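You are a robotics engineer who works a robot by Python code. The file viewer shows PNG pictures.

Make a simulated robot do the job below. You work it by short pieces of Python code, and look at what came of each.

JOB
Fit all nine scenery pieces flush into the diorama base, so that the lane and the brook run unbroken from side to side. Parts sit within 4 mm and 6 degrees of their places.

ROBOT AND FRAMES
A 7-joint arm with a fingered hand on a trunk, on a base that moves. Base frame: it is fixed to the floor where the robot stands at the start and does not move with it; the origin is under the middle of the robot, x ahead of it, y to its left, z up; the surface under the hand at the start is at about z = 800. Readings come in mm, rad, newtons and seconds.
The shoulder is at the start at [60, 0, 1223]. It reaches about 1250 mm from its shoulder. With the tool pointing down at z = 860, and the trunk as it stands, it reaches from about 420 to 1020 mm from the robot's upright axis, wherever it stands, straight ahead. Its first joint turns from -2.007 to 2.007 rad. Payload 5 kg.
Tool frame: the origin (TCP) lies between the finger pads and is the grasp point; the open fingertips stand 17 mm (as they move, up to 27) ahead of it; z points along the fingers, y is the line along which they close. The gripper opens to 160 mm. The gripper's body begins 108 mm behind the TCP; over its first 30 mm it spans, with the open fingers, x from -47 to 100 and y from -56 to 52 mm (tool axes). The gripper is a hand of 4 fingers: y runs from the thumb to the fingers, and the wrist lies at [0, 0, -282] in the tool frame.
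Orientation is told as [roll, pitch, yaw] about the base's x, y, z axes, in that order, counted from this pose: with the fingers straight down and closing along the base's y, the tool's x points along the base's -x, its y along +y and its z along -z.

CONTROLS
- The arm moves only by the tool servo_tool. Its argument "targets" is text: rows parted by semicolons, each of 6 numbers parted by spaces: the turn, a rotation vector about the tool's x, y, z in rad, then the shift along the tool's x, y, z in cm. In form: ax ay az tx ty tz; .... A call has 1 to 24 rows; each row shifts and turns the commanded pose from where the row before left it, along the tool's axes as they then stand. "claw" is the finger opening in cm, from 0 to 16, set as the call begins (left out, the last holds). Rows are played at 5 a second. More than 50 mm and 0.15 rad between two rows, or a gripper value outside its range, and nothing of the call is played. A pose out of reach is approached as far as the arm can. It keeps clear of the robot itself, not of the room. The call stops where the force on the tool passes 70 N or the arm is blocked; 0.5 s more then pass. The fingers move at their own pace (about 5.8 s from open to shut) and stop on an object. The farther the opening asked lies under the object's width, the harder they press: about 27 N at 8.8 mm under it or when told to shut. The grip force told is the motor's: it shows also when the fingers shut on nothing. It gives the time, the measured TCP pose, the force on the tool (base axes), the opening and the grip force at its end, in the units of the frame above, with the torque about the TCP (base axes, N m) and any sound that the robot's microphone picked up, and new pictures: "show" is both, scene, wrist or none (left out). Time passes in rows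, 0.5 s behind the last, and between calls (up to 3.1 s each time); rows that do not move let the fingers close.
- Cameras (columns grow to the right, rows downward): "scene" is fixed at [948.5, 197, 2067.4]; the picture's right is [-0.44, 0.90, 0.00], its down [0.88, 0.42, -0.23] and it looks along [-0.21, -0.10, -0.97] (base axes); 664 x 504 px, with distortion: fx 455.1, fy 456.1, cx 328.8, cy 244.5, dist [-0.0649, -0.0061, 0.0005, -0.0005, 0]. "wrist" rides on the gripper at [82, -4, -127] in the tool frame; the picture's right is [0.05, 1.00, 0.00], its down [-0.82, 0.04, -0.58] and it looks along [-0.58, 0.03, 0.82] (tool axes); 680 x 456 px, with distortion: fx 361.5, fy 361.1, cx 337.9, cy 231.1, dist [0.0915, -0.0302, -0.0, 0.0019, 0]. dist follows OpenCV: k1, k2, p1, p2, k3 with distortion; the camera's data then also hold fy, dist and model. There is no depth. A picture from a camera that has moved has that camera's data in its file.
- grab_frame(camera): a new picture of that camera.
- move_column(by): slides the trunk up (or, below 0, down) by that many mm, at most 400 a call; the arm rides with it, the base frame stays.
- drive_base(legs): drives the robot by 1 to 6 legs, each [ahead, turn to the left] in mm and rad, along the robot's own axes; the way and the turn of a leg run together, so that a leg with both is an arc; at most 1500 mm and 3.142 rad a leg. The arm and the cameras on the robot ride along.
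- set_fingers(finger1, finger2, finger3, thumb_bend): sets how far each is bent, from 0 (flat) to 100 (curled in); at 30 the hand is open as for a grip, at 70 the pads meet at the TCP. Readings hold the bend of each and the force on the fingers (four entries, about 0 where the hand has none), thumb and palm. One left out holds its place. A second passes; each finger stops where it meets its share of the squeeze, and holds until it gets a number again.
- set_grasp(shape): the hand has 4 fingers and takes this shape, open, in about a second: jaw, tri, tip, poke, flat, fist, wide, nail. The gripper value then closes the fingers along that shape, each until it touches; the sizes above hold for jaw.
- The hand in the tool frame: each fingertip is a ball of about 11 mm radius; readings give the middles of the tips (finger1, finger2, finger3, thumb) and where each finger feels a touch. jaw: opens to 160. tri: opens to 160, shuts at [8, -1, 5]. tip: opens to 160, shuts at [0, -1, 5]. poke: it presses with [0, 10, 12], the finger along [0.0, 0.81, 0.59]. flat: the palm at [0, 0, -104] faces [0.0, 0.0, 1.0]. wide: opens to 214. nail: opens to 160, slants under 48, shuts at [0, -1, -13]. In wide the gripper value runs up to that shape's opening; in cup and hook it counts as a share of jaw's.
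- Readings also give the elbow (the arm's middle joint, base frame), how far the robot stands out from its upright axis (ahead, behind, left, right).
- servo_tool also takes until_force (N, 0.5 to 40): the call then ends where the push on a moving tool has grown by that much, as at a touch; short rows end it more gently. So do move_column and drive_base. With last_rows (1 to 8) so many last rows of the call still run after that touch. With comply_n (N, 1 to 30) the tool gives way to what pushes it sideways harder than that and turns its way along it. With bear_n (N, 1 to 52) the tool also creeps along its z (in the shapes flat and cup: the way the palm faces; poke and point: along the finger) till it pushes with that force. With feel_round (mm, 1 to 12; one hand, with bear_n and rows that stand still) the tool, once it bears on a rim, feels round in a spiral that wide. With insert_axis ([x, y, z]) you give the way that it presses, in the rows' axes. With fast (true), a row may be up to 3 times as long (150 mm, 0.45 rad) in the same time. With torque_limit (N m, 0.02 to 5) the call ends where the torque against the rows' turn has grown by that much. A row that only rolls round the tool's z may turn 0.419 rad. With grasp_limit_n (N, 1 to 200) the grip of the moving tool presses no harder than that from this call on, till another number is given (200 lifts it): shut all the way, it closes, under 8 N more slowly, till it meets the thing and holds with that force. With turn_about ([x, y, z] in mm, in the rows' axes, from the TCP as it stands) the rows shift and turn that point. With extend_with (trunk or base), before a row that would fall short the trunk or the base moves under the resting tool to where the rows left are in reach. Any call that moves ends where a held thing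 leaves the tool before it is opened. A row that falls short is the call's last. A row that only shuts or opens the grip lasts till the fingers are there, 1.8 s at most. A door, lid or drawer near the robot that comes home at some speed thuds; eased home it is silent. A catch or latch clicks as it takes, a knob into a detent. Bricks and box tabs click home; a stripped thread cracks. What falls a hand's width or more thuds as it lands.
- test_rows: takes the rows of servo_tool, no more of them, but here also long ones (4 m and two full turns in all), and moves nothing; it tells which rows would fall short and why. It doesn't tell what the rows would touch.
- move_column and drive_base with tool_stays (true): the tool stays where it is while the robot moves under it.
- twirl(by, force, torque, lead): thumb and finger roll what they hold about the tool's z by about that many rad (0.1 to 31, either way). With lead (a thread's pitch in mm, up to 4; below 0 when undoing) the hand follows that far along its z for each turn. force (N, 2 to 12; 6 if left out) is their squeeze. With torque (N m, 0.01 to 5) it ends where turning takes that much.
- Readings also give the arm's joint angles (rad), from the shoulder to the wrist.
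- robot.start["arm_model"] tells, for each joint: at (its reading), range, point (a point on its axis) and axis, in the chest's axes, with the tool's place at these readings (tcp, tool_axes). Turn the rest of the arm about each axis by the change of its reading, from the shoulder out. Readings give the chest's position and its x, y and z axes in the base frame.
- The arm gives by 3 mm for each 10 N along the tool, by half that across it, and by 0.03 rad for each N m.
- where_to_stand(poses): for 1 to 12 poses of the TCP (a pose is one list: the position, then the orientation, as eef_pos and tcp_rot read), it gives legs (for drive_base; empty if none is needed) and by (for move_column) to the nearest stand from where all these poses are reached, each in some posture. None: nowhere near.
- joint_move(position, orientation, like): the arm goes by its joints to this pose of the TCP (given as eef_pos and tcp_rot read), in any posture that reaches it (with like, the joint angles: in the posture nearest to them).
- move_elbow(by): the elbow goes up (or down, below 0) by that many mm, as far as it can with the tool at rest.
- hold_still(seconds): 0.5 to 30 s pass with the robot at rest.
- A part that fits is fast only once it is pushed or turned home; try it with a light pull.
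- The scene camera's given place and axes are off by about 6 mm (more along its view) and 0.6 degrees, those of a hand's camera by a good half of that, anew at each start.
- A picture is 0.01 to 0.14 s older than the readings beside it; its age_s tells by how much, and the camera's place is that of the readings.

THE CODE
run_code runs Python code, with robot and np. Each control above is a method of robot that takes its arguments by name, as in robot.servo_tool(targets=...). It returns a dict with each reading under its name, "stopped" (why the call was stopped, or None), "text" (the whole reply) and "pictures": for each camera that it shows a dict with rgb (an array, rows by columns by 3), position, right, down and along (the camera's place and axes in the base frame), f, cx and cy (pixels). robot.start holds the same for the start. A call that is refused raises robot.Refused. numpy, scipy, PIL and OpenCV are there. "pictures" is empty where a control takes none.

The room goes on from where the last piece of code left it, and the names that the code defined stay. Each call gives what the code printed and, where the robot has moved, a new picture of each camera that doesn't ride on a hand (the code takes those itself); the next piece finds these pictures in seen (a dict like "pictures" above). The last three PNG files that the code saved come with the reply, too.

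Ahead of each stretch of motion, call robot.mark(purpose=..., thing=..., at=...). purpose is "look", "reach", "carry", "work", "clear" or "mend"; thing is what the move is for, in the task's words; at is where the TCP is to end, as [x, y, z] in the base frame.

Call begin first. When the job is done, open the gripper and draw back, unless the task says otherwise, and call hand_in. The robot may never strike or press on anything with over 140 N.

Request:
begin()

```text
The code runs in /workdir/runs/start0.
clock: 0.0
eef_pos: [697.3, 237.4, 1154.9]
tcp_rot: [0.0, 0.0, 0.0]
force: [-0.5, 0.1, 0.7]
ft_torque: [0.03, -0.03, -0.03]
grip_width: 160.2
finger_force: 0.0
shape: jaw
bend: [30.0, 30.0, 30.0, 30.0]
finger forces: [0.0, 0.0, 0.1, 0.0, 0.1, 0.0]
fingertips: [[30.6, 90.2, 6.9], [-0.1, 89.9, 7.7], [-29.8, 90.0, 7.0], [-0.3, -92.2, 4.1]]
joint angles: [-0.22, 0.482, 0.182, 1.658, -0.098, 1.011, -1.136]
elbow: [321.9, 69.2, 1644.3]
trunk travel left (down, up): [-578.0, 412.0]
robot x, y, heading: [0.0, 2.9, -0.001]
stands out: [762.0, 310.0, 350.0, 350.0]
chest position: [0.8, -0.1, 1222.8]
chest axes: [[1.0, 0.0, -0.0001], [0.0, 1.0, -0.0002], [0.0001, 0.0002, 1.0]]
at 0 s; pictures: scene
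```

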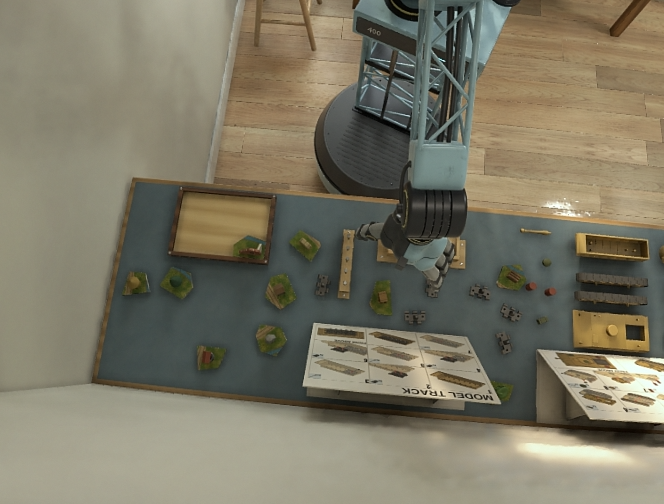

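```python
import cv2, json
from PIL import Image
print(robot.start.keys())
for k,v in robot.start.items():
    if k not in('pictures',): print(k, v)
s=robot.grab_frame(camera='scene'); w=robot.grab_frame(camera='wrist')
sp=s['pictures']['scene']; wp=w['pictures']['wrist']
print({k:v for k,v in sp.items() if k!='rgb'})
print({k:v for k,v in wp.items() if k!='rgb'})
Image.fromarray(sp['rgb']).crop((80,160,400,420)).resize((1280,1040),Image.LANCZOS).save('a.png')
Image.fromarray(sp['rgb']).crop((344,160,664,440)).resize((1280,1120),Image.LANCZOS).save('b.png')
Image.fromarray(wp['rgb']).resize((1360,912),Image.LANCZOS).save('c.png')
```

```text
dict_keys(['stopped', 'text', 'clock', 'eef_pos', 'tcp_rot', 'force', 'ft_torque', 'grip_width', 'finger_force', 'shape', 'bend', 'finger forces', 'fingertips', 'joint angles', 'elbow', 'trunk travel left (down, up)', 'robot x, y, heading', 'stands out', 'chest position', 'chest axes', 'pictures', 'arm_model'])
stopped None
text clock: 0.0
eef_pos: [697.3, 237.4, 1154.9]
tcp_rot: [0.0, 0.0, 0.0]
force: [-0.5, 0.1, 0.7]
ft_torque: [0.03, -0.03, -0.03]
grip_width: 160.2
finger_force: 0.0
shape: jaw
bend: [30.0, 30.0, 30.0, 30.0]
finger forces: [0.0, 0.0, 0.1, 0.0, 0.1, 0.0]
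fingertips: [[30.6, 90.2, 6.9], [-0.1, 89.9, 7.7], [-29.8, 90.0, 7.0], [-0.3, -92.2, 4.1]]
joint angles: [-0.22, 0.482, 0.182, 1.658, -0.098, 1.011, -1.136]
elbow: [321.9, 69.2, 1644.3]
trunk travel left (down, up): [-578.0, 412.0]
robot x, y, heading: [0.0, 2.9, -0.001]
stands out: [762.0, 310.0, 350.0, 350.0]
chest position: [0.8, -0.1, 1222.8]
chest axes: [[1.0, 0.0, -0.0001], [0.0, 1.0, -0.0002], [0.0001, 0.0002, 1.0]]
clock 0.0
eef_pos [697.3, 237.4, 1154.9]
tcp_rot [0.0, 0.0, 0.0]
force [-0.5, 0.1, 0.7]
ft_torque [0.03, -0.03, -0.03]
grip_width 160.2
finger_force 0.0
shape jaw
bend [30.0, 30.0, 30.0, 30.0]
finger forces [0.0, 0.0, 0.1, 0.0, 0.1, 0.0]
fingertips [[30.6, 90.2, 6.9], [-0.1, 89.9, 7.7], [-29.8, 90.0, 7.0], [-0.3, -92.2, 4.1]]
joint angles [-0.22, 0.482, 0.182, 1.658, -0.098, 1.011, -1.136]
elbow [321.9, 69.2, 1644.3]
trunk travel left (down, up) [-578.0, 412.0]
robot x, y, heading [0.0, 2.9, -0.001]
stands out [762.0, 310.0, 350.0, 350.0]
chest position [0.8, -0.1, 1222.8]
chest axes [[1.0, 0.0, -0.0001], [0.0, 1.0, -0.0002], [0.0001, 0.0002, 1.0]]
arm_model {'at': [-0.22078, 0.48258, 0.18204, 1.65789, -0.09861, 1.00985, -1.13586], 'range': [[-1.95477, 1.95477], [-0.31416, 2.70526], [-2.56563, 2.56563], [0.03491, 2.56563], [-2.86234, 2.86234], [-2.00713, 2.00713], [-3.00197, 3.00197]], 'point': [[59.9, -0.2, -99.9], [59.9, -0.2, 0.1], [127.7, 15.0, 132.7], [320.9, 66.3, 422.6], [456.7, 124.8, 380.6], [697.3, 236.7, 214.1], [697.3, 236.8, 144.1]], 'axis': [[0.0001, 0.0002, -1.0], [-0.219, 0.9757, 0.0001], [0.4527, 0.1015, 0.8859], [-0.3718, 0.9245, 0.0841], [0.768, 0.3572, -0.5315], [-0.4213, 0.9069, 0.0008], [0.0001, 0.0009, -1.0]], 'slides': [False, False, False, False, False, False, False], 'tcp': [697.4, 237.0, -67.7], 'tool_axes': [[-1.0, 0.0001, -0.0001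], [0.0001, 1.0, 0.0009], [0.0001, 0.0009, -1.0]]}
{'position': array([ 948.5,  197. , 2067.4]), 'right': array([-0.4367,  0.8996,  0.    ]), 'down': array([ 0.8752,  0.4248, -0.2313]), 'along': array([-0.2081, -0.101 , -0.9729]), 'f': 455.1, 'cx': 328.8, 'cy': 244.5, 'fy': 456.1, 'dist': array([-0.0649, -0.0061,  0.0005, -0.0005,  0.    ]), 'model': 'radial', 'age_s': 0.08}
{'position': array([ 615.9,  232.8, 1282.1]), 'right': array([-0.0498,  0.9988, -0.0011]), 'down': array([0.815 , 0.0413, 0.578 ]), 'along': array([ 0.5773,  0.0279, -0.816 ]), 'f': 361.5, 'cx': 337.9, 'cy': 231.1, 'fy': 361.1, 'dist': array([ 0.0915, -0.0302, -0.    ,  0.0019,  0.    ]), 'model': 'radial', 'age_s': 0.03}
at 0 s; pictures: a.png, b.png, c.png
```

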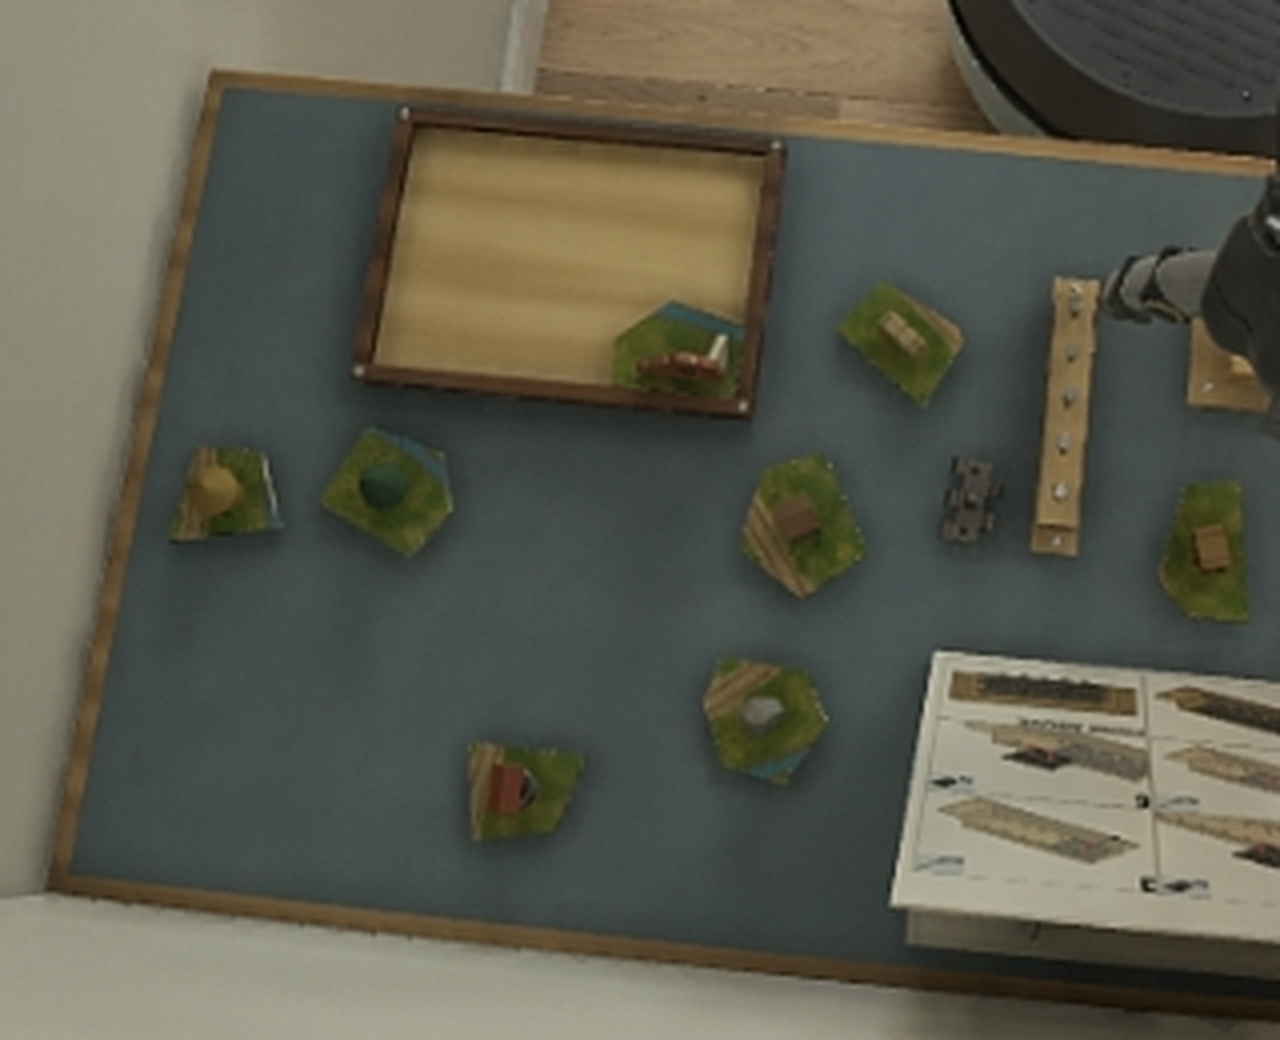

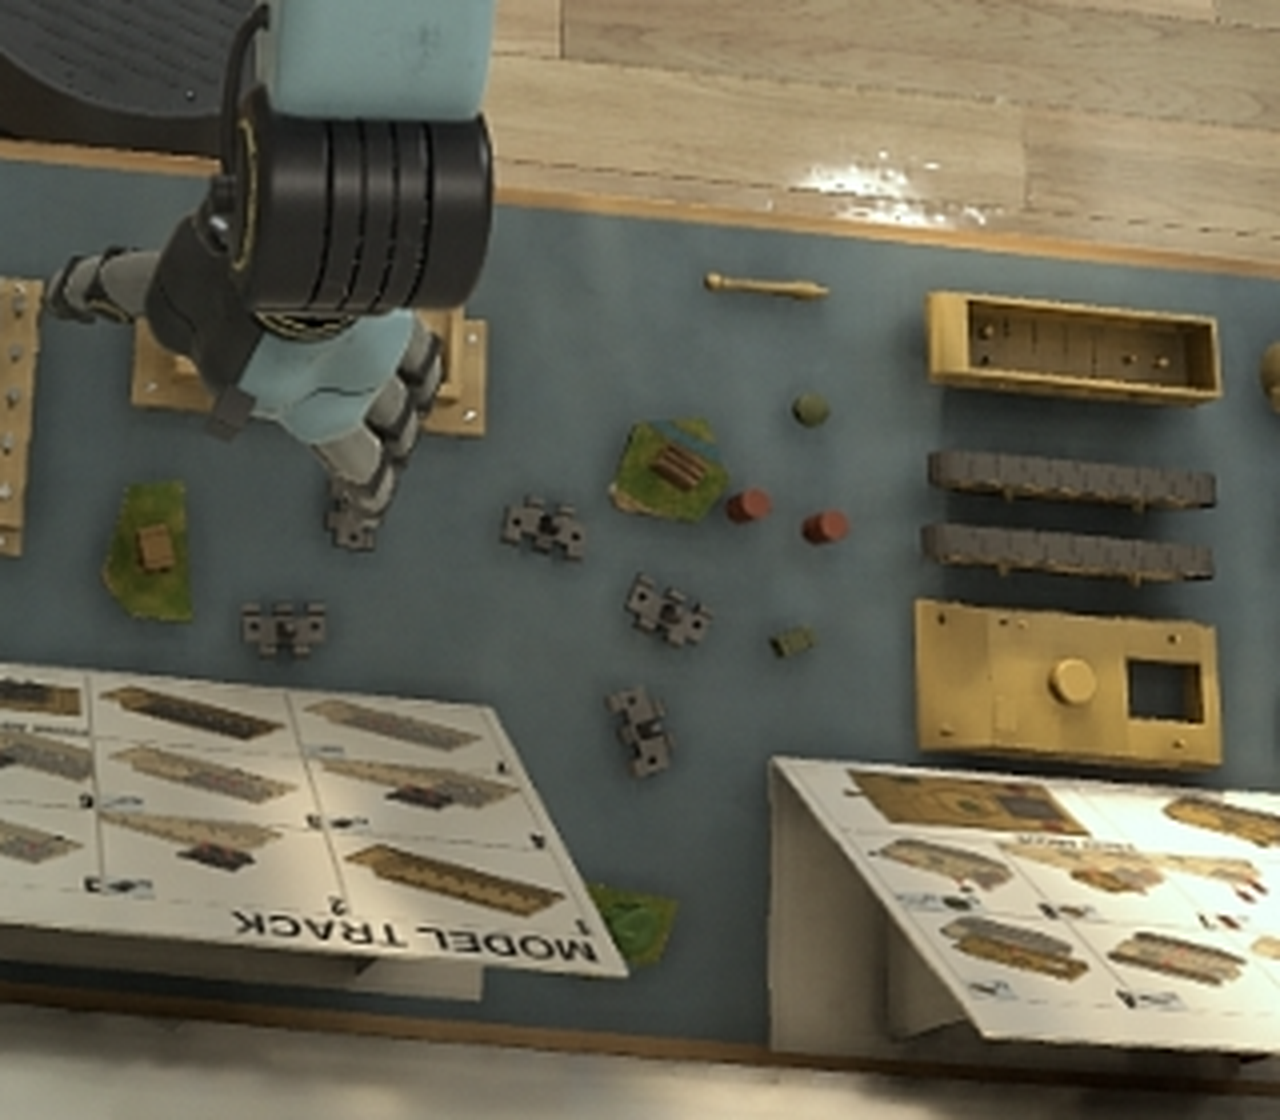

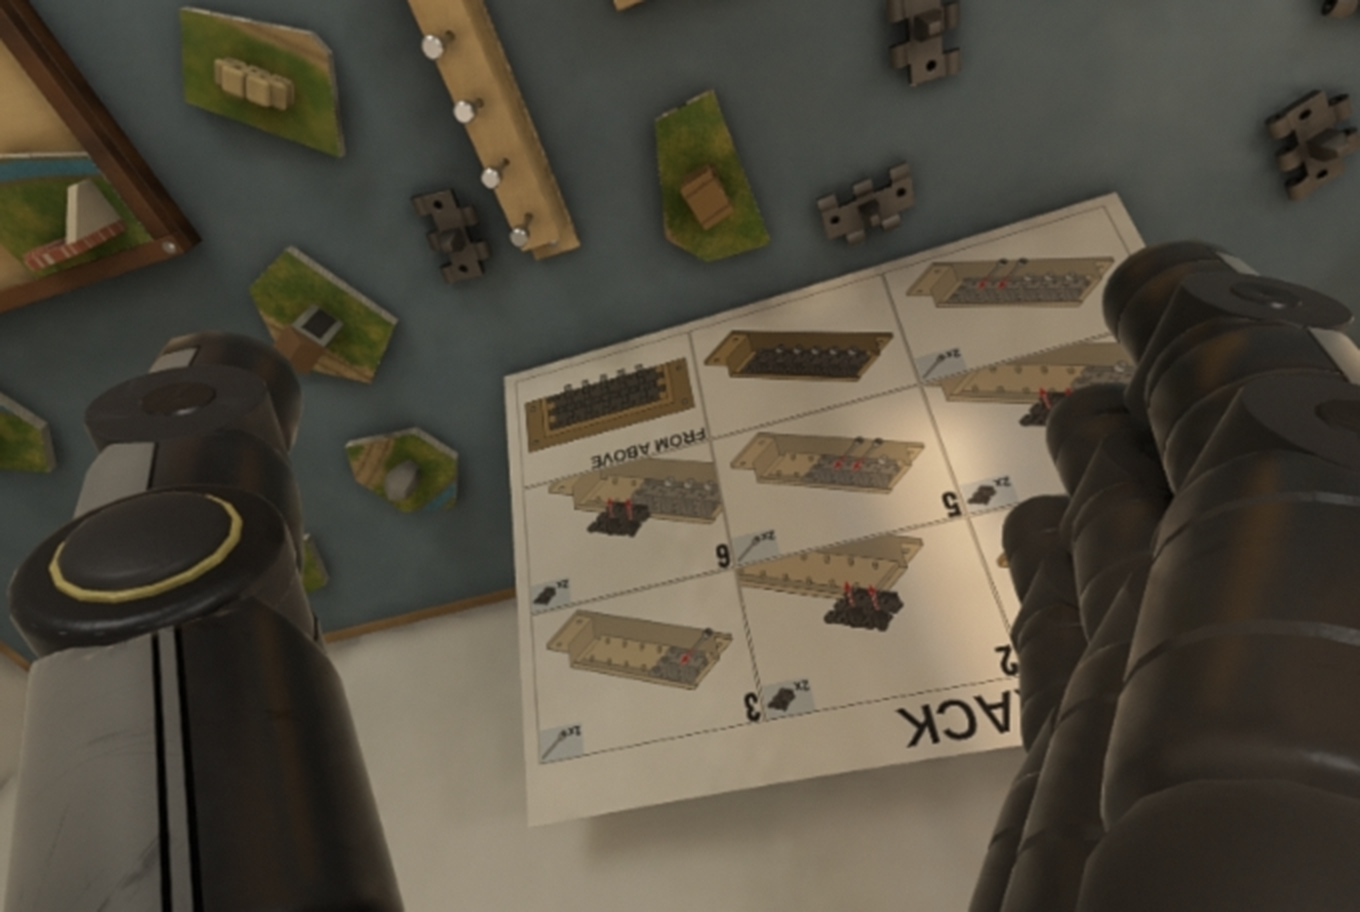

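```python
from scipy.spatial.transform import Rotation as Rot
def camK(p): return np.array([[p['f'],0,p['cx']],[0,p['fy'],p['cy']],[0,0,1.]])
def camR(p):
    M=np.array([p['right'],p['down'],p['along']],float)
    U,S,Vt=np.linalg.svd(M); return U@Vt
def proj(p,P):
    P=np.asarray(P,float); sh=P.shape[:-1]
    X=(P.reshape(-1,3)-p['position'])@camR(p).T
    x=X[:,0]/X[:,2]; y=X[:,1]/X[:,2]
    k1,k2,p1,p2,k3=p['dist']; r2=x*x+y*y
    d=1+k1*r2+k2*r2*r2+k3*r2**3
    xd=x*d+2*p1*x*y+p2*(r2+2*x*x); yd=y*d+p1*(r2+2*y*y)+2*p2*x*y
    uv=np.stack([p['f']*xd+p['cx'],p['fy']*yd+p['cy']],-1)
    uv[(X[:,2]<=1)|(r2>2.2)]=-1000
    return uv.reshape(*sh,2)
def ray(p,uv):
    uv=np.asarray(uv,float).reshape(-1,1,2)
    n=cv2.undistortPointsIter(uv,camK(p),np.asarray(p['dist'],float),None,None,(3,50,1e-10)).reshape(-1,2)
    return np.c_[n,np.ones(len(n))]@camR(p)
def back(p,uv,z):
    d=ray(p,uv); t=(z-p['position'][2])/d[:,2]
    return p['position']+d*t[:,None]
def ortho(p,c,size,z,res,ang=0,interp=cv2.INTER_CUBIC):
    # picture: right = +y', down = +x' (seen from above), turned by ang
    w,h=int(size[0]/res),int(size[1]/res)
    j,i=np.meshgrid(np.arange(w),np.arange(h))
    a=(i-h/2)*res; b=(j-w/2)*res
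    X=c[0]+a*np.cos(ang)-b*np.sin(ang); Y=c[1]+a*np.sin(ang)+b*np.cos(ang)
    uv=proj(p,np.stack([X,Y,np.full_like(X,z)],-1)).astype(np.float32)
    return cv2.remap(p['rgb'],uv[...,0],uv[...,1],interp)
W0=wp; S0=sp
pts={'hay':(134,282),'tree':(176,282),'house':(207,358),'rock':(270,338),'tower':(279,290),'bales':(305,243),'crate':(383,297),'logs':(514,277),'bush':(503,391),'ruin':(250,251),
'b0':(181,188.5),'b1':(274,196.5),'b2':(266,261.5),'b3':(169.5,253),'t0':(133,178),'t1':(93,382),'t2':(663,226),'t3':(663,432)}
for k,v in pts.items(): print(k,back(sp,v,810).round(0))
fr=[robot.grab_frame(camera='scene') for i in range(4)]
print([f['clock'] for f in fr] if 'clock' in fr[0] else fr[0]['text'])
print(np.std(fr[0]['pictures']['scene']['rgb'].astype(float)-fr[1]['pictures']['scene']['rgb']))
```

```text
hay [[1017. -380.  810.]]
tree [[ 964. -272.  810.]]
house [[1106.  -92.  810.]]
rock [[984.  37. 810.]]
tower [[857.  -1. 810.]]
bales [[705.   4. 810.]]
crate [[748. 267. 810.]]
logs [[536. 578. 810.]]
bush [[838. 663. 810.]]
ruin [[ 794. -126.  810.]]
b0 [[ 717. -400.  810.]]
b1 [[ 620. -140.  810.]]
b2 [[801. -71. 810.]]
b3 [[ 900. -331.  810.]]
t0 [[ 751. -548.  810.]]
t1 [[1303. -342.  810.]]
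t2 [[191. 941. 810.]]
t3 [[ 753. 1115.  810.]]
taken
1.1042593256352509
at 0 s; pictures: none, as the robot has not moved
```

```python
def grab(cam,n=6):
    ps=[robot.grab_frame(camera=cam)['pictures'][cam] for i in range(n)]
    p=dict(ps[-1]); p['rgb']=np.clip(np.mean([q['rgb'].astype(float) for q in ps],0)+.5,0,255).astype(np.uint8)
    return p
S0=grab('scene',10); W0=grab('wrist',10)
def gain(im,g=1.5): return np.clip(255*(im/255.*g)**0.85,0,255).astype(np.uint8)
P0={k:back(S0,v,810)[0] for k,v in pts.items()}
names=['hay','tree','house','rock','tower','bales','crate','logs','bush','ruin']
tiles=[]
for k in names:
    t=gain(ortho(S0,P0[k],(160,160),810,0.5)).copy(); cv2.putText(t,k,(5,20),0,0.7,(255,255,255),2); tiles.append(t)
tiles+= [tiles[0]*0]*2
Image.fromarray(np.vstack([np.hstack(tiles[i*4:i*4+4]) for i in range(3)])).save('a.png')
Image.fromarray(gain(ortho(S0,(800,150),(1500,1200),805,1.2),1.2)).save('b.png')
Image.fromarray(gain(ortho(W0,(850,100),(640,480),810,0.5))).save('c.png')
```

```text
at 0 s; pictures: a.png, b.png, c.png
```

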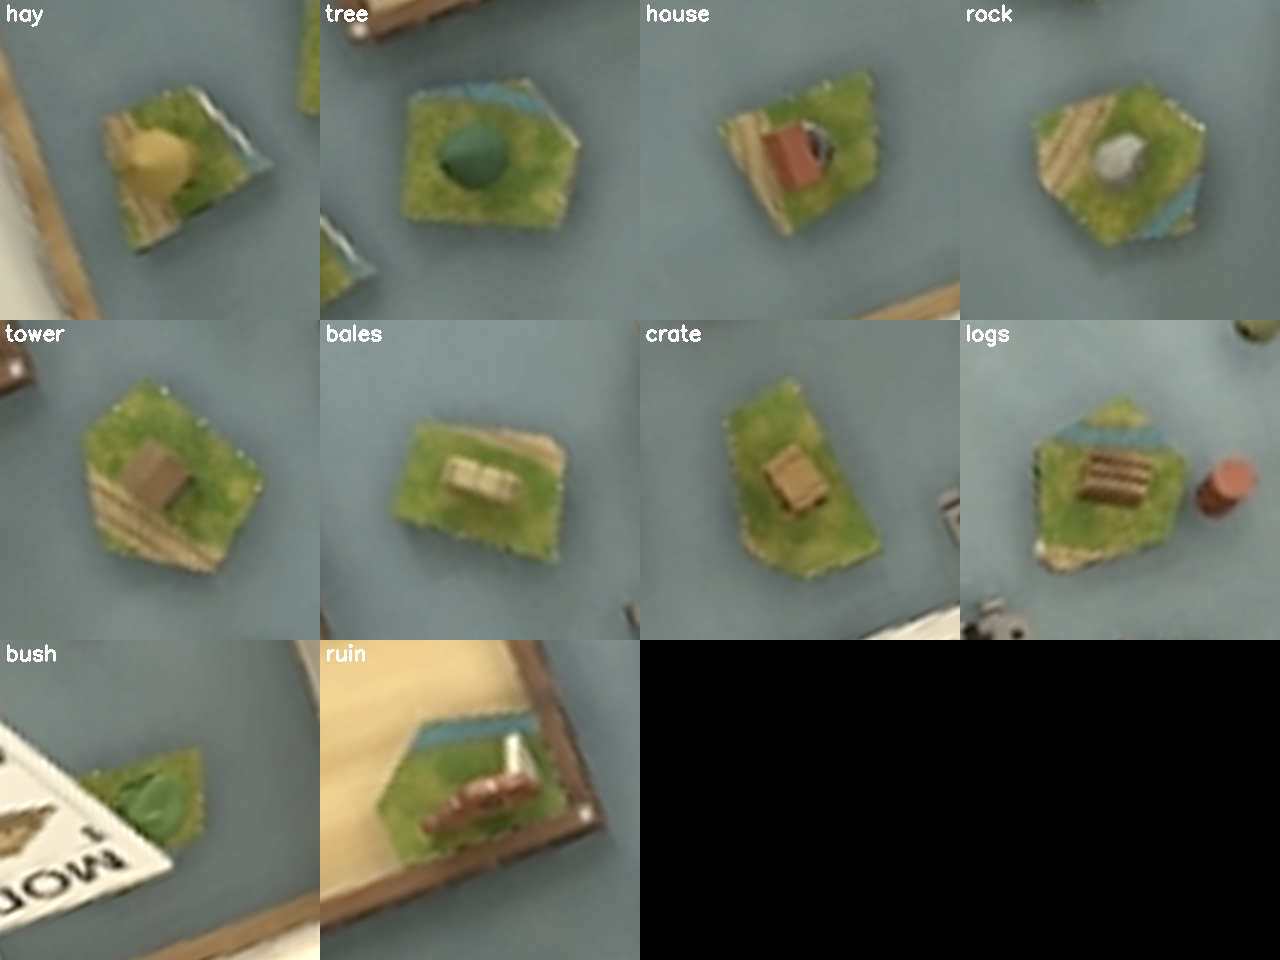

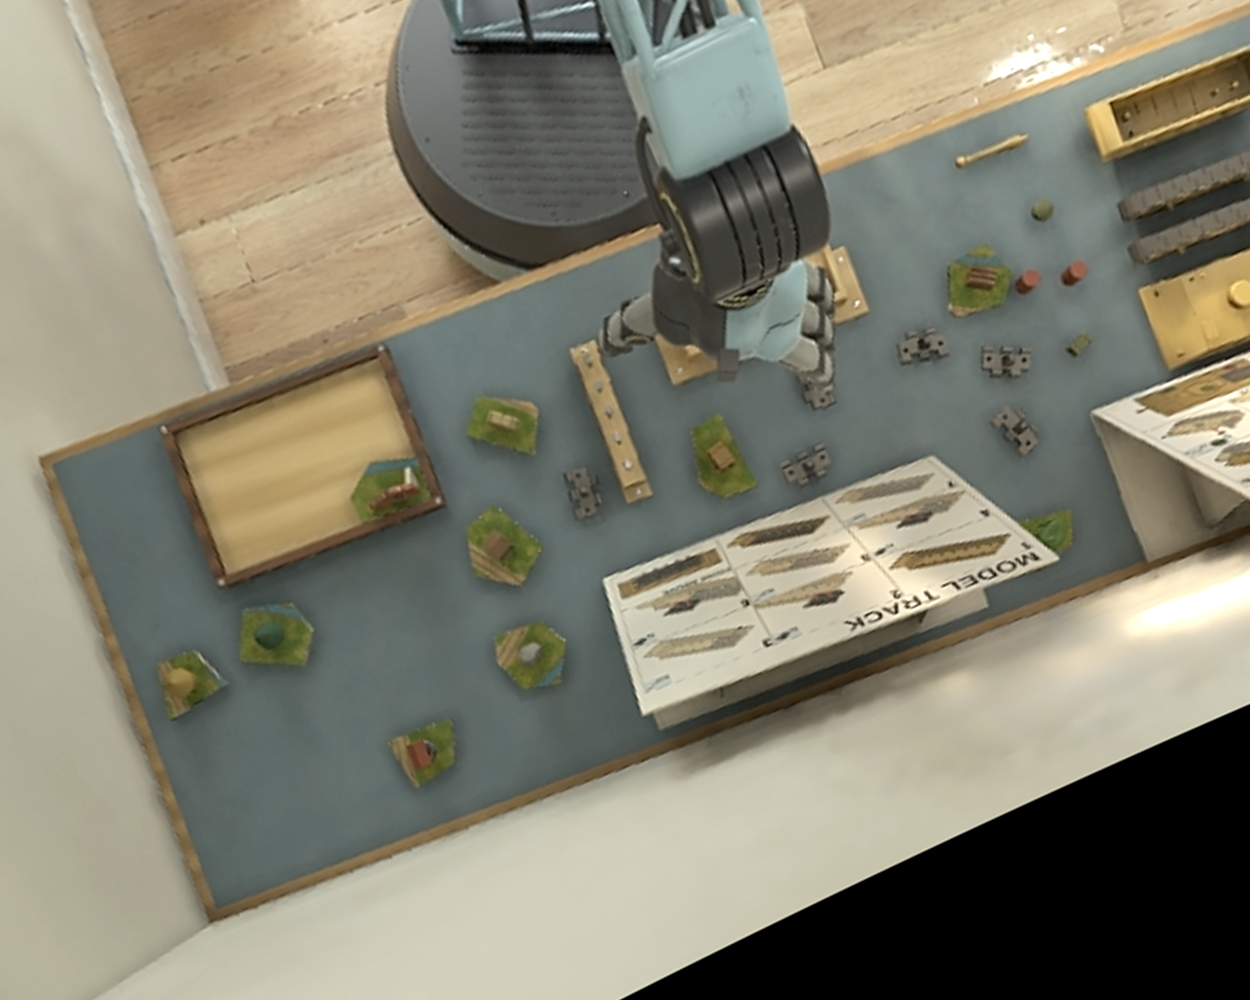

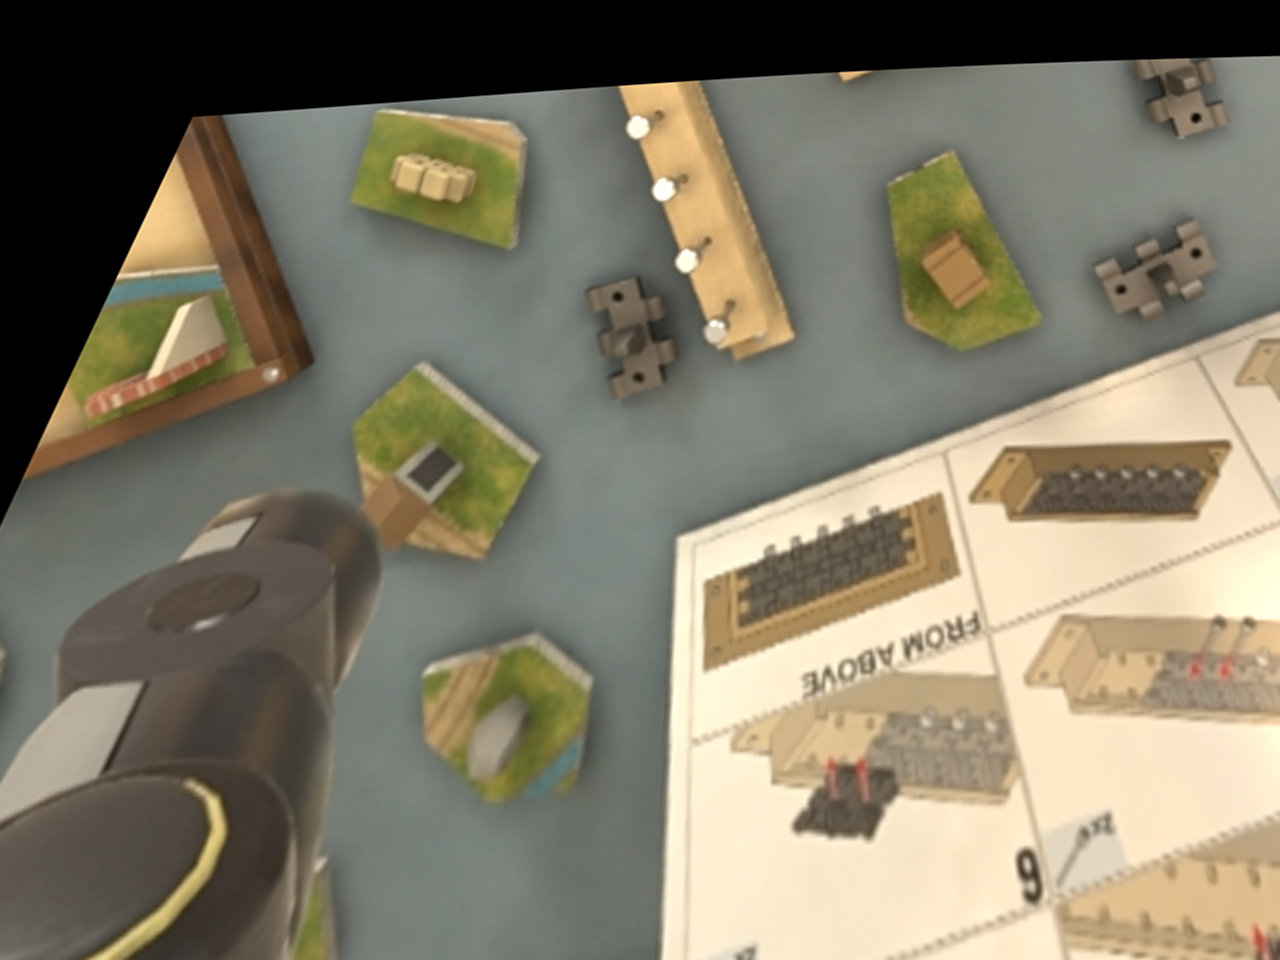

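```python
tp={'hay':[(104,119),(190,88),(265,168),(135,252)],
'tree':[(410,97),(450,82),(528,79),(576,146),(560,228),(403,218)],
'house':[(720,128),(870,68),(878,180),(785,236)],
'rock':[(1035,122),(1147,83),(1203,130),(1193,230),(1107,247),(1040,182)],
'tower':[(148,378),(265,478),(215,573),(100,548),(83,437)],
'bales':[(420,422),(548,433),(566,452),(557,563),(393,515)],
'crate':[(793,377),(882,548),(805,580),(745,550),(727,412)],
'logs':[(1127,397),(1187,460),(1170,540),(1055,573),(1037,555),(1040,447)],
'bush':[(80,775),(202,747),(203,830),(165,855)],
'ruin':[(420,722),(533,713),(570,808),(403,868),(378,808)]}
poly0={}
def info(P):
    E=np.roll(P,-1,0)-P; L=np.hypot(*E.T); a=np.arctan2(E[:,1],E[:,0])
    ia=180-np.abs((np.degrees(a-np.roll(a,1))+180)%360-180)
    return L.round(1),ia.round(0),round(cv2.contourArea(P.astype(np.float32)))
for i,k in enumerate(names):
    q=np.array(tp[k],float)-[(i%4)*320,(i//4)*320]
    poly0[k]=np.c_[P0[k][0]+(q[:,1]-160)*.5,P0[k][1]+(q[:,0]-160)*.5]
    print(k,*info(poly0[k]))
b=np.array([P0['b%d'%i][:2] for i in range(4)]); print(info(b))
bc=b.mean(0); e=b[1]-b[0]+b[2]-b[3]; bang=np.arctan2(e[1],e[0])-np.pi/2; print(bc,np.degrees(bang))
Image.fromarray(gain(ortho(S0,bc,(320,240),810,0.25,bang))).save('a.png')
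```

```text
hay [45.7 54.8 77.4 68.3] [ 97. 113.  80.  70.] 3637
tree [21.4 39.  41.2 41.8 78.7 60.6] [114. 162. 123. 133.  97.  90.] 5410
house [80.8 56.1 54.3 63. ] [ 81.  72. 117.  90.] 3871
rock [59.3 36.6 50.2 43.8 46.7 30.1] [104. 121. 124. 107. 125. 139.] 5000
tower [77.  53.7 58.8 56.1 43.9] [ 97. 103. 105. 111. 124.] 5635
bales [64.2 13.1 55.7 85.4 48.4] [101. 138. 132.  78.  90.] 4407
crate [96.4 41.7 33.5 69.6 37.4] [ 90.  85. 131. 124. 111.] 4697
logs [43.5 40.9 59.8 12.7 54.  50.2] [104. 124. 118. 119. 133. 121.] 4681
bush [62.6 41.5 22.7 58.4] [ 56.  78. 123. 103.] 1915
ruin [56.7 51.  88.7 32.5 47.9] [121. 107.  88.  93. 131.] 4888
(array([277.1, 193.5, 278. , 195.1]), array([90., 90., 90., 90.]), 53928)
[ 759.64418776 -235.51157283] 20.70620970284594
at 0 s; pictures: a.png
```

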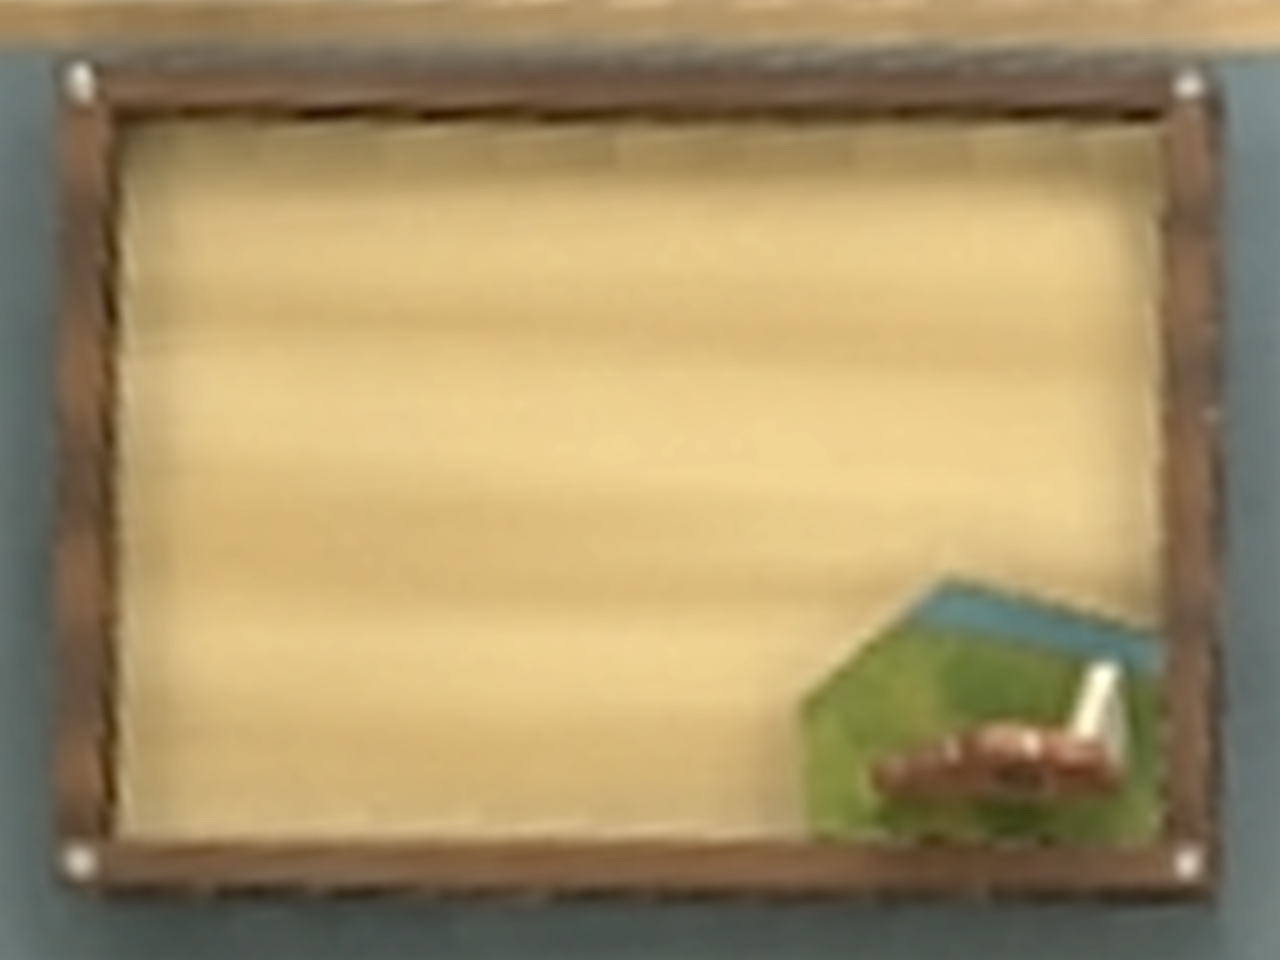

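```python
from scipy.optimize import least_squares
def R2(a): return np.array([[np.cos(a),-np.sin(a)],[np.sin(a),np.cos(a)]])
poly0['tree']=poly0['tree'][[0,2,3,4,5]] if len(poly0['tree'])==6 else poly0['tree']
# nodes in diorama frame: (a = down in picture, b = right), origin centre
topo={'crate':['TL','T1','A','B','L1'],
'tower':['T1','T2','C','D','A'],
'bales':['R1','E','C','T2','TR'],
'house':['R1','R2','F','E'],
'ruin':['F','R2','BR','B2','G'],
'logs':['G','H','D','C','E','F'],
'rock':['A','D','H','I','J','B'],
'hay':['B','J','L2','L1'],
'tree':['L2','J','I','B1','BL'],
'bush':['B2','B1','I','H','G']}
topo['hay']=['B','J','L2','L1']
N0={'TL':(0,0),'TR':(260,0),'BR':(260,180),'BL':(0,180),'T1':(97,0),'T2':(174,0),'R1':(260,49),'R2':(260,130),'B2':(172,180),'B1':(79,180),'L1':(0,39),'L2':(0,118),
'A':(92,43),'B':(66,63),'C':(186,53),'D':(135,78),'E':(197,62),'F':(207,118),'G':(170,149),'H':(132,118),'I':(85,138),'J':(58,108)}
nk=list(N0); pk=[k for k in topo if k!='bush']
def unpack(x):
    N={k:x[2*i:2*i+2] for i,k in enumerate(nk)}; o=2*len(nk)
    return N,{k:x[o+3*i:o+3*i+3] for i,k in enumerate(pk)}
def rigid(A,B):
    a=A-A.mean(0);b=B-B.mean(0); t=np.arctan2((a[:,0]*b[:,1]-a[:,1]*b[:,0]).sum(),(a*b).sum())
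    return np.r_[B.mean(0)-R2(t)@A.mean(0),t]
Ni={k:np.array([v[1]-90,v[0]-130.]) for k,v in N0.items()}
x0=np.r_[np.concatenate([Ni[k] for k in nk]),np.concatenate([rigid(np.array([Ni[n] for n in topo[k]]),poly0[k]) for k in pk])]
def res(x):
    N,T=unpack(x); r=[]
    for k in pk:
        r+=list((np.array([N[n] for n in topo[k]])@R2(T[k][2]).T+T[k][:2]-poly0[k]).ravel())
    for k in nk:
        if abs(Ni[k][0])==90: r.append(5*(N[k][0]-Ni[k][0]))
        if abs(Ni[k][1])==130: r.append(5*(N[k][1]-Ni[k][1]))
    return r
so=least_squares(res,x0); N,T=unpack(so.x); print(np.std(so.fun),np.abs(so.fun).max())
print({k:v.round(1) for k,v in N.items()})
# bush: seen edge B2->B1 ends at B1, then I
d=poly0['bush'][1]-poly0['bush'][0]; d2=N['B1']-N['B2']; th=np.arctan2(d[1],d[0])-np.arctan2(d2[1],d2[0])
T['bush']=np.r_[poly0['bush'][1]-R2(th)@N['B1'],th]
def cen(P):
    m=cv2.moments(P.astype(np.float32)); return np.array([m['m10'],m['m01']])/m['m00']
out=np.zeros((800,1120,3),np.uint8)
for k in topo:
    P=np.array([N[n] for n in topo[k]])
    im=gain(ortho(S0,T[k][:2],(280,200),810,0.25,T[k][2]))
    m=np.zeros(out.shape[:2],np.uint8); q=np.c_[P[:,1]*4+560,P[:,0]*4+400].astype(np.int32); cv2.fillPoly(m,[q],1)
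    out[m>0]=im[m>0]; cv2.polylines(out,[q],True,(0,0,0),1)
    c=cen(P); cv2.circle(out,(int(c[1]*4+560),int(c[0]*4+400)),4,(255,0,255),-1)
    print(k,'cen',c.round(1),'now',(R2(T[k][2])@c+T[k][:2]).round(0),'goal',(R2(bang)@c+bc).round(0),'turn',round((np.degrees(bang-T[k][2])+180)%360-180,1))
Image.fromarray(out).save('a.png')
tf=lambda P:(np.asarray(P)[...,:2]@R2(bang)).round(0)
print('table',tf([P0['t%d'%i] for i in range(4)]))
print('side wall foot',tf(back(S0,[(205,182),(237,5),(215,182),(245,5)],0)), tf(back(S0,[(205,182),(237,5)],80)))
print({k:tf(P0[k]) for k in names})
def tri(obs):
    A=np.zeros((3,3));b=np.zeros(3)
    for p,uv in obs:
        d=ray(p,uv)[0]; d/=np.linalg.norm(d); M=np.eye(3)-np.outer(d,d); A+=M; b+=M@p['position']
    X=np.linalg.solve(A,b); return X,[np.round(proj(p,X)-uv,1) for p,uv in obs]
for nm,a,b_ in [('card top R',(302.5,386),(264,412.5)),('card bot R',(313,323),(251.5,188)),('card bot L',(467,336),(558,96)),('screw',(265.5,261.3),(84.5,123))]:
    X,e=tri([(S0,a),(W0,b_)]); print(nm,X.round(0),tf(X),e)
for z in (1000,1030,1060): print('card top L',z,tf(back(S0,(501,404),z)))
for z in (0,100,200,300): print('base rim',z,np.hypot(*back(S0,[(315,140),(320,175),(333,194),(330,100)],z)[:,:2].T).round(0),back(S0,[(333,194)],z).round(0))
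```

```text
0.5969922765107295 1.8787177033033515
{'TL': array([ -90., -130.]), 'TR': array([-90., 130.]), 'BR': array([ 90., 130.]), 'BL': array([  90., -130.]), 'T1': array([-90. , -33.1]), 'T2': array([-90. ,  44.7]), 'R1': array([-41.3, 130. ]), 'R2': array([ 39.7, 130. ]), 'B2': array([90. , 41.4]), 'B1': array([ 90. , -51.8]), 'L1': array([ -51.3, -130. ]), 'L2': array([  28., -130.]), 'A': array([-46.8, -38.3]), 'B': array([-28.3, -64.5]), 'C': array([-36.8,  56.3]), 'D': array([-9.3,  4.6]), 'E': array([-29.9,  67.3]), 'F': array([23.5, 75.9]), 'G': array([56.4, 39.2]), 'H': array([29.3,  1.5]), 'I': array([ 48.8, -45.7]), 'J': array([ 16.5, -73.9])}
crate cen [-64.4 -81.1] now [752. 264.] goal [ 728. -334.] turn 83.0
tower cen [-55.7   8.4] now [858.   2.] goal [ 705. -247.] turn 61.1
bales cen [-63.2  89.2] now [708.   7.] goal [ 669. -174.] turn -143.3
house cen [ -2.9 102.7] now [1101.  -87.] goal [ 721. -140.] turn -90.7
ruin cen [61.7 86.5] now [ 787. -132.] goal [ 787. -133.] turn 0.0
logs cen [ 9.4 39.5] now [540. 572.] goal [ 754. -195.] turn -148.5
rock cen [  2.8 -35. ] now [986.  38.] goal [ 775. -267.] turn -38.5
hay cen [ -10.  -102.2] now [1018. -373.] goal [ 786. -335.] turn -101.5
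tree cen [ 57.  -90.2] now [ 963. -268.] goal [ 845. -300.] turn 24.2
bush cen [65.3 -4.9] now [846. 643.] goal [ 822. -217.] turn -172.2
table [[ 509. -778.]
 [1098. -780.]
 [ 512.  813.]
 [1098.  777.]]
side wall foot [[ 212. -822.]
 [-827. -817.]
 [ 207. -774.]
 [-831. -773.]] [[ 240. -796.]
 [-758. -792.]]
{'hay': array([ 817., -715.]), 'tree': array([ 805., -595.]), 'house': array([1002., -477.]), 'rock': array([ 933., -314.]), 'tower': array([ 801., -304.]), 'bales': array([ 661., -246.]), 'crate': array([794., -15.]), 'logs': array([706., 352.]), 'bush': array([1018.,  324.]), 'ruin': array([ 698., -399.])}
card top R [1035.  173. 1057.] [1030. -205.] [array([-1.7, -1.2]), array([3.8, 0.3])]
card bot R [894. 117. 785.] [ 878. -206.] [array([-1.3, -1.3]), array([3.4, 0.9])]
card bot L [741. 526. 780.] [879. 230.] [array([-0.1,  0. ]), array([ 0.2, -0.1])]
screw [798. -76. 815.] [ 719. -353.] [array([-0.7, -1.8]), array([5. , 2.7])]
card top L 1000 [[1038.  248.]]
card top L 1030 [[1035.  237.]]
card top L 1060 [[1033.  225.]]
base rim 0 [317. 298. 294. 384.] [[ 274. -108.    0.]]
base rim 100 [304. 312. 320. 338.] [[306. -93. 100.]]
base rim 200 [299. 331. 348. 297.] [[339. -79. 200.]]
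base rim 300 [302. 353. 377. 264.] [[372. -64. 300.]]
at 0 s; pictures: a.png
```

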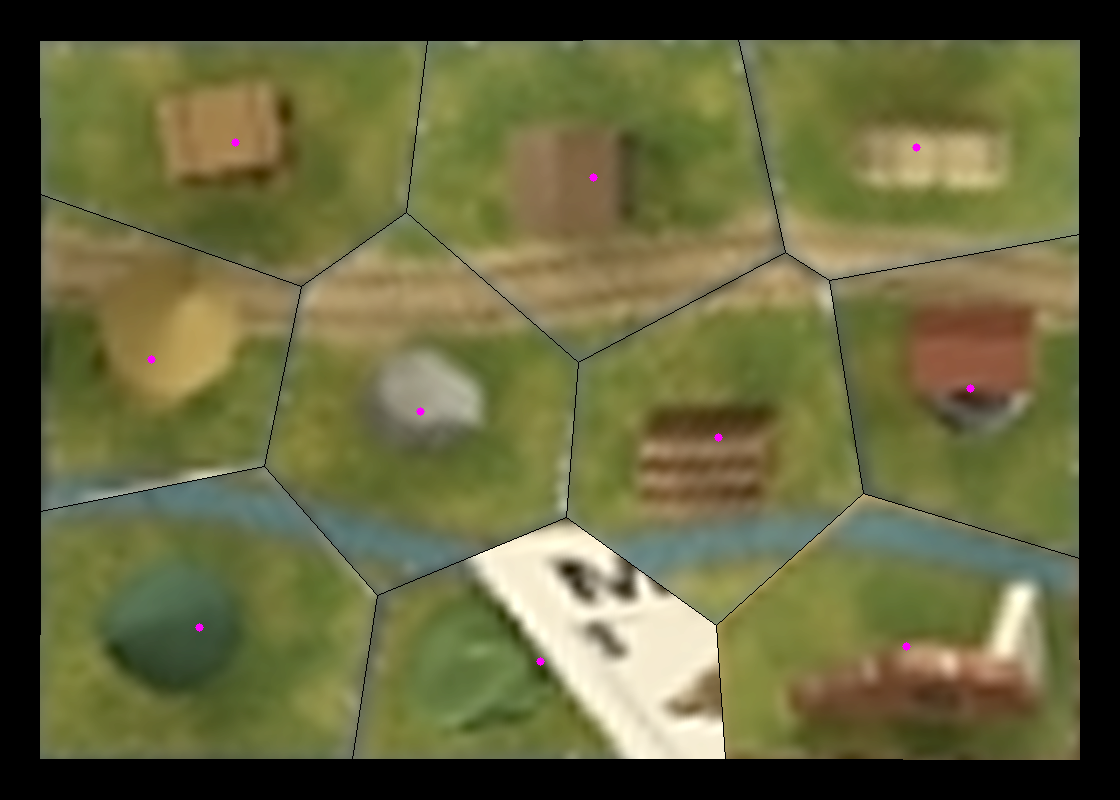

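```python
LOG=[]
def brief(r):
    print({k:r.get(k) for k in ('stopped','clock','eef_pos','tcp_rot','force','grip_width','finger_force','finger forces')})
robot.mark(purpose='reach',thing='scenery piece with the crate',at=[752,264,830])
r=robot.drive_base(legs=[[130,0]]); print(r['text'])
W1=grab('wrist'); S1=grab('scene'); r1=r
r=robot.set_grasp(shape='tip'); print(r['text'])
W2=grab('wrist'); S2=grab('scene'); r2=r
Image.fromarray(gain(W2['rgb'])).resize((1360,912),Image.LANCZOS).save('a.png')
Image.fromarray(S2['rgb']).crop((300,170,540,370)).resize((1200,1000),Image.LANCZOS).save('b.png')
```

```text
clock: 1.3
eef_pos: [825.7, 237.5, 1154.8]
tcp_rot: [0.0, 0.0, 0.0]
force: [0.0, 0.0, -0.1]
ft_torque: [-0.03, -0.04, 0.03]
grip_width: 160.2
finger_force: 0.1
shape: jaw
bend: [30.0, 30.0, 30.0, 30.0]
finger forces: [0.1, 0.0, 0.0, 0.0, 0.0, 0.0]
fingertips: [[30.6, 90.2, 6.9], [-0.1, 89.9, 7.7], [-29.8, 90.0, 7.0], [-0.3, -92.2, 4.1]]
joint angles: [-0.22, 0.483, 0.183, 1.656, -0.098, 1.011, -1.136]
elbow: [452.9, 69.2, 1647.4]
trunk travel left (down, up): [-578.0, 412.0]
robot x, y, heading: [128.8, 0.1, -0.002]
stands out: [761.0, 310.0, 350.0, 350.0]
chest position: [129.6, -0.4, 1222.8]
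chest axes: [[1.0, 0.0001, 0.0009], [-0.0001, 1.0, -0.0001], [-0.0009, 0.0001, 1.0]]
clock: 2.2
eef_pos: [827.5, 236.3, 1154.5]
tcp_rot: [0.0, 0.0, 0.0]
force: [0.1, 0.0, -0.5]
ft_torque: [0.06, 0.03, 0.04]
grip_width: 160.2
finger_force: 0.1
shape: tip
bend: [2.0, 30.0, 2.0, 27.0]
finger forces: [0.0, 0.1, 0.0, 0.1, 0.0, 0.1]
fingertips: [[30.0, 122.5, -13.0], [-0.1, 89.9, 7.7], [-30.0, 122.8, -13.4], [-0.4, -93.1, 3.6]]
joint angles: [-0.222, 0.482, 0.182, 1.658, -0.098, 1.011, -1.136]
elbow: [452.9, 69.2, 1647.4]
trunk travel left (down, up): [-578.0, 412.0]
robot x, y, heading: [128.7, 0.1, -0.002]
stands out: [762.0, 310.0, 376.0, 350.0]
chest position: [130.9, 0.8, 1222.3]
chest axes: [[1.0, -0.0001, -0.0001], [0.0001, 1.0, -0.0002], [0.0001, 0.0002, 1.0]]
at 2 s; pictures: scene, a.png, b.png
```

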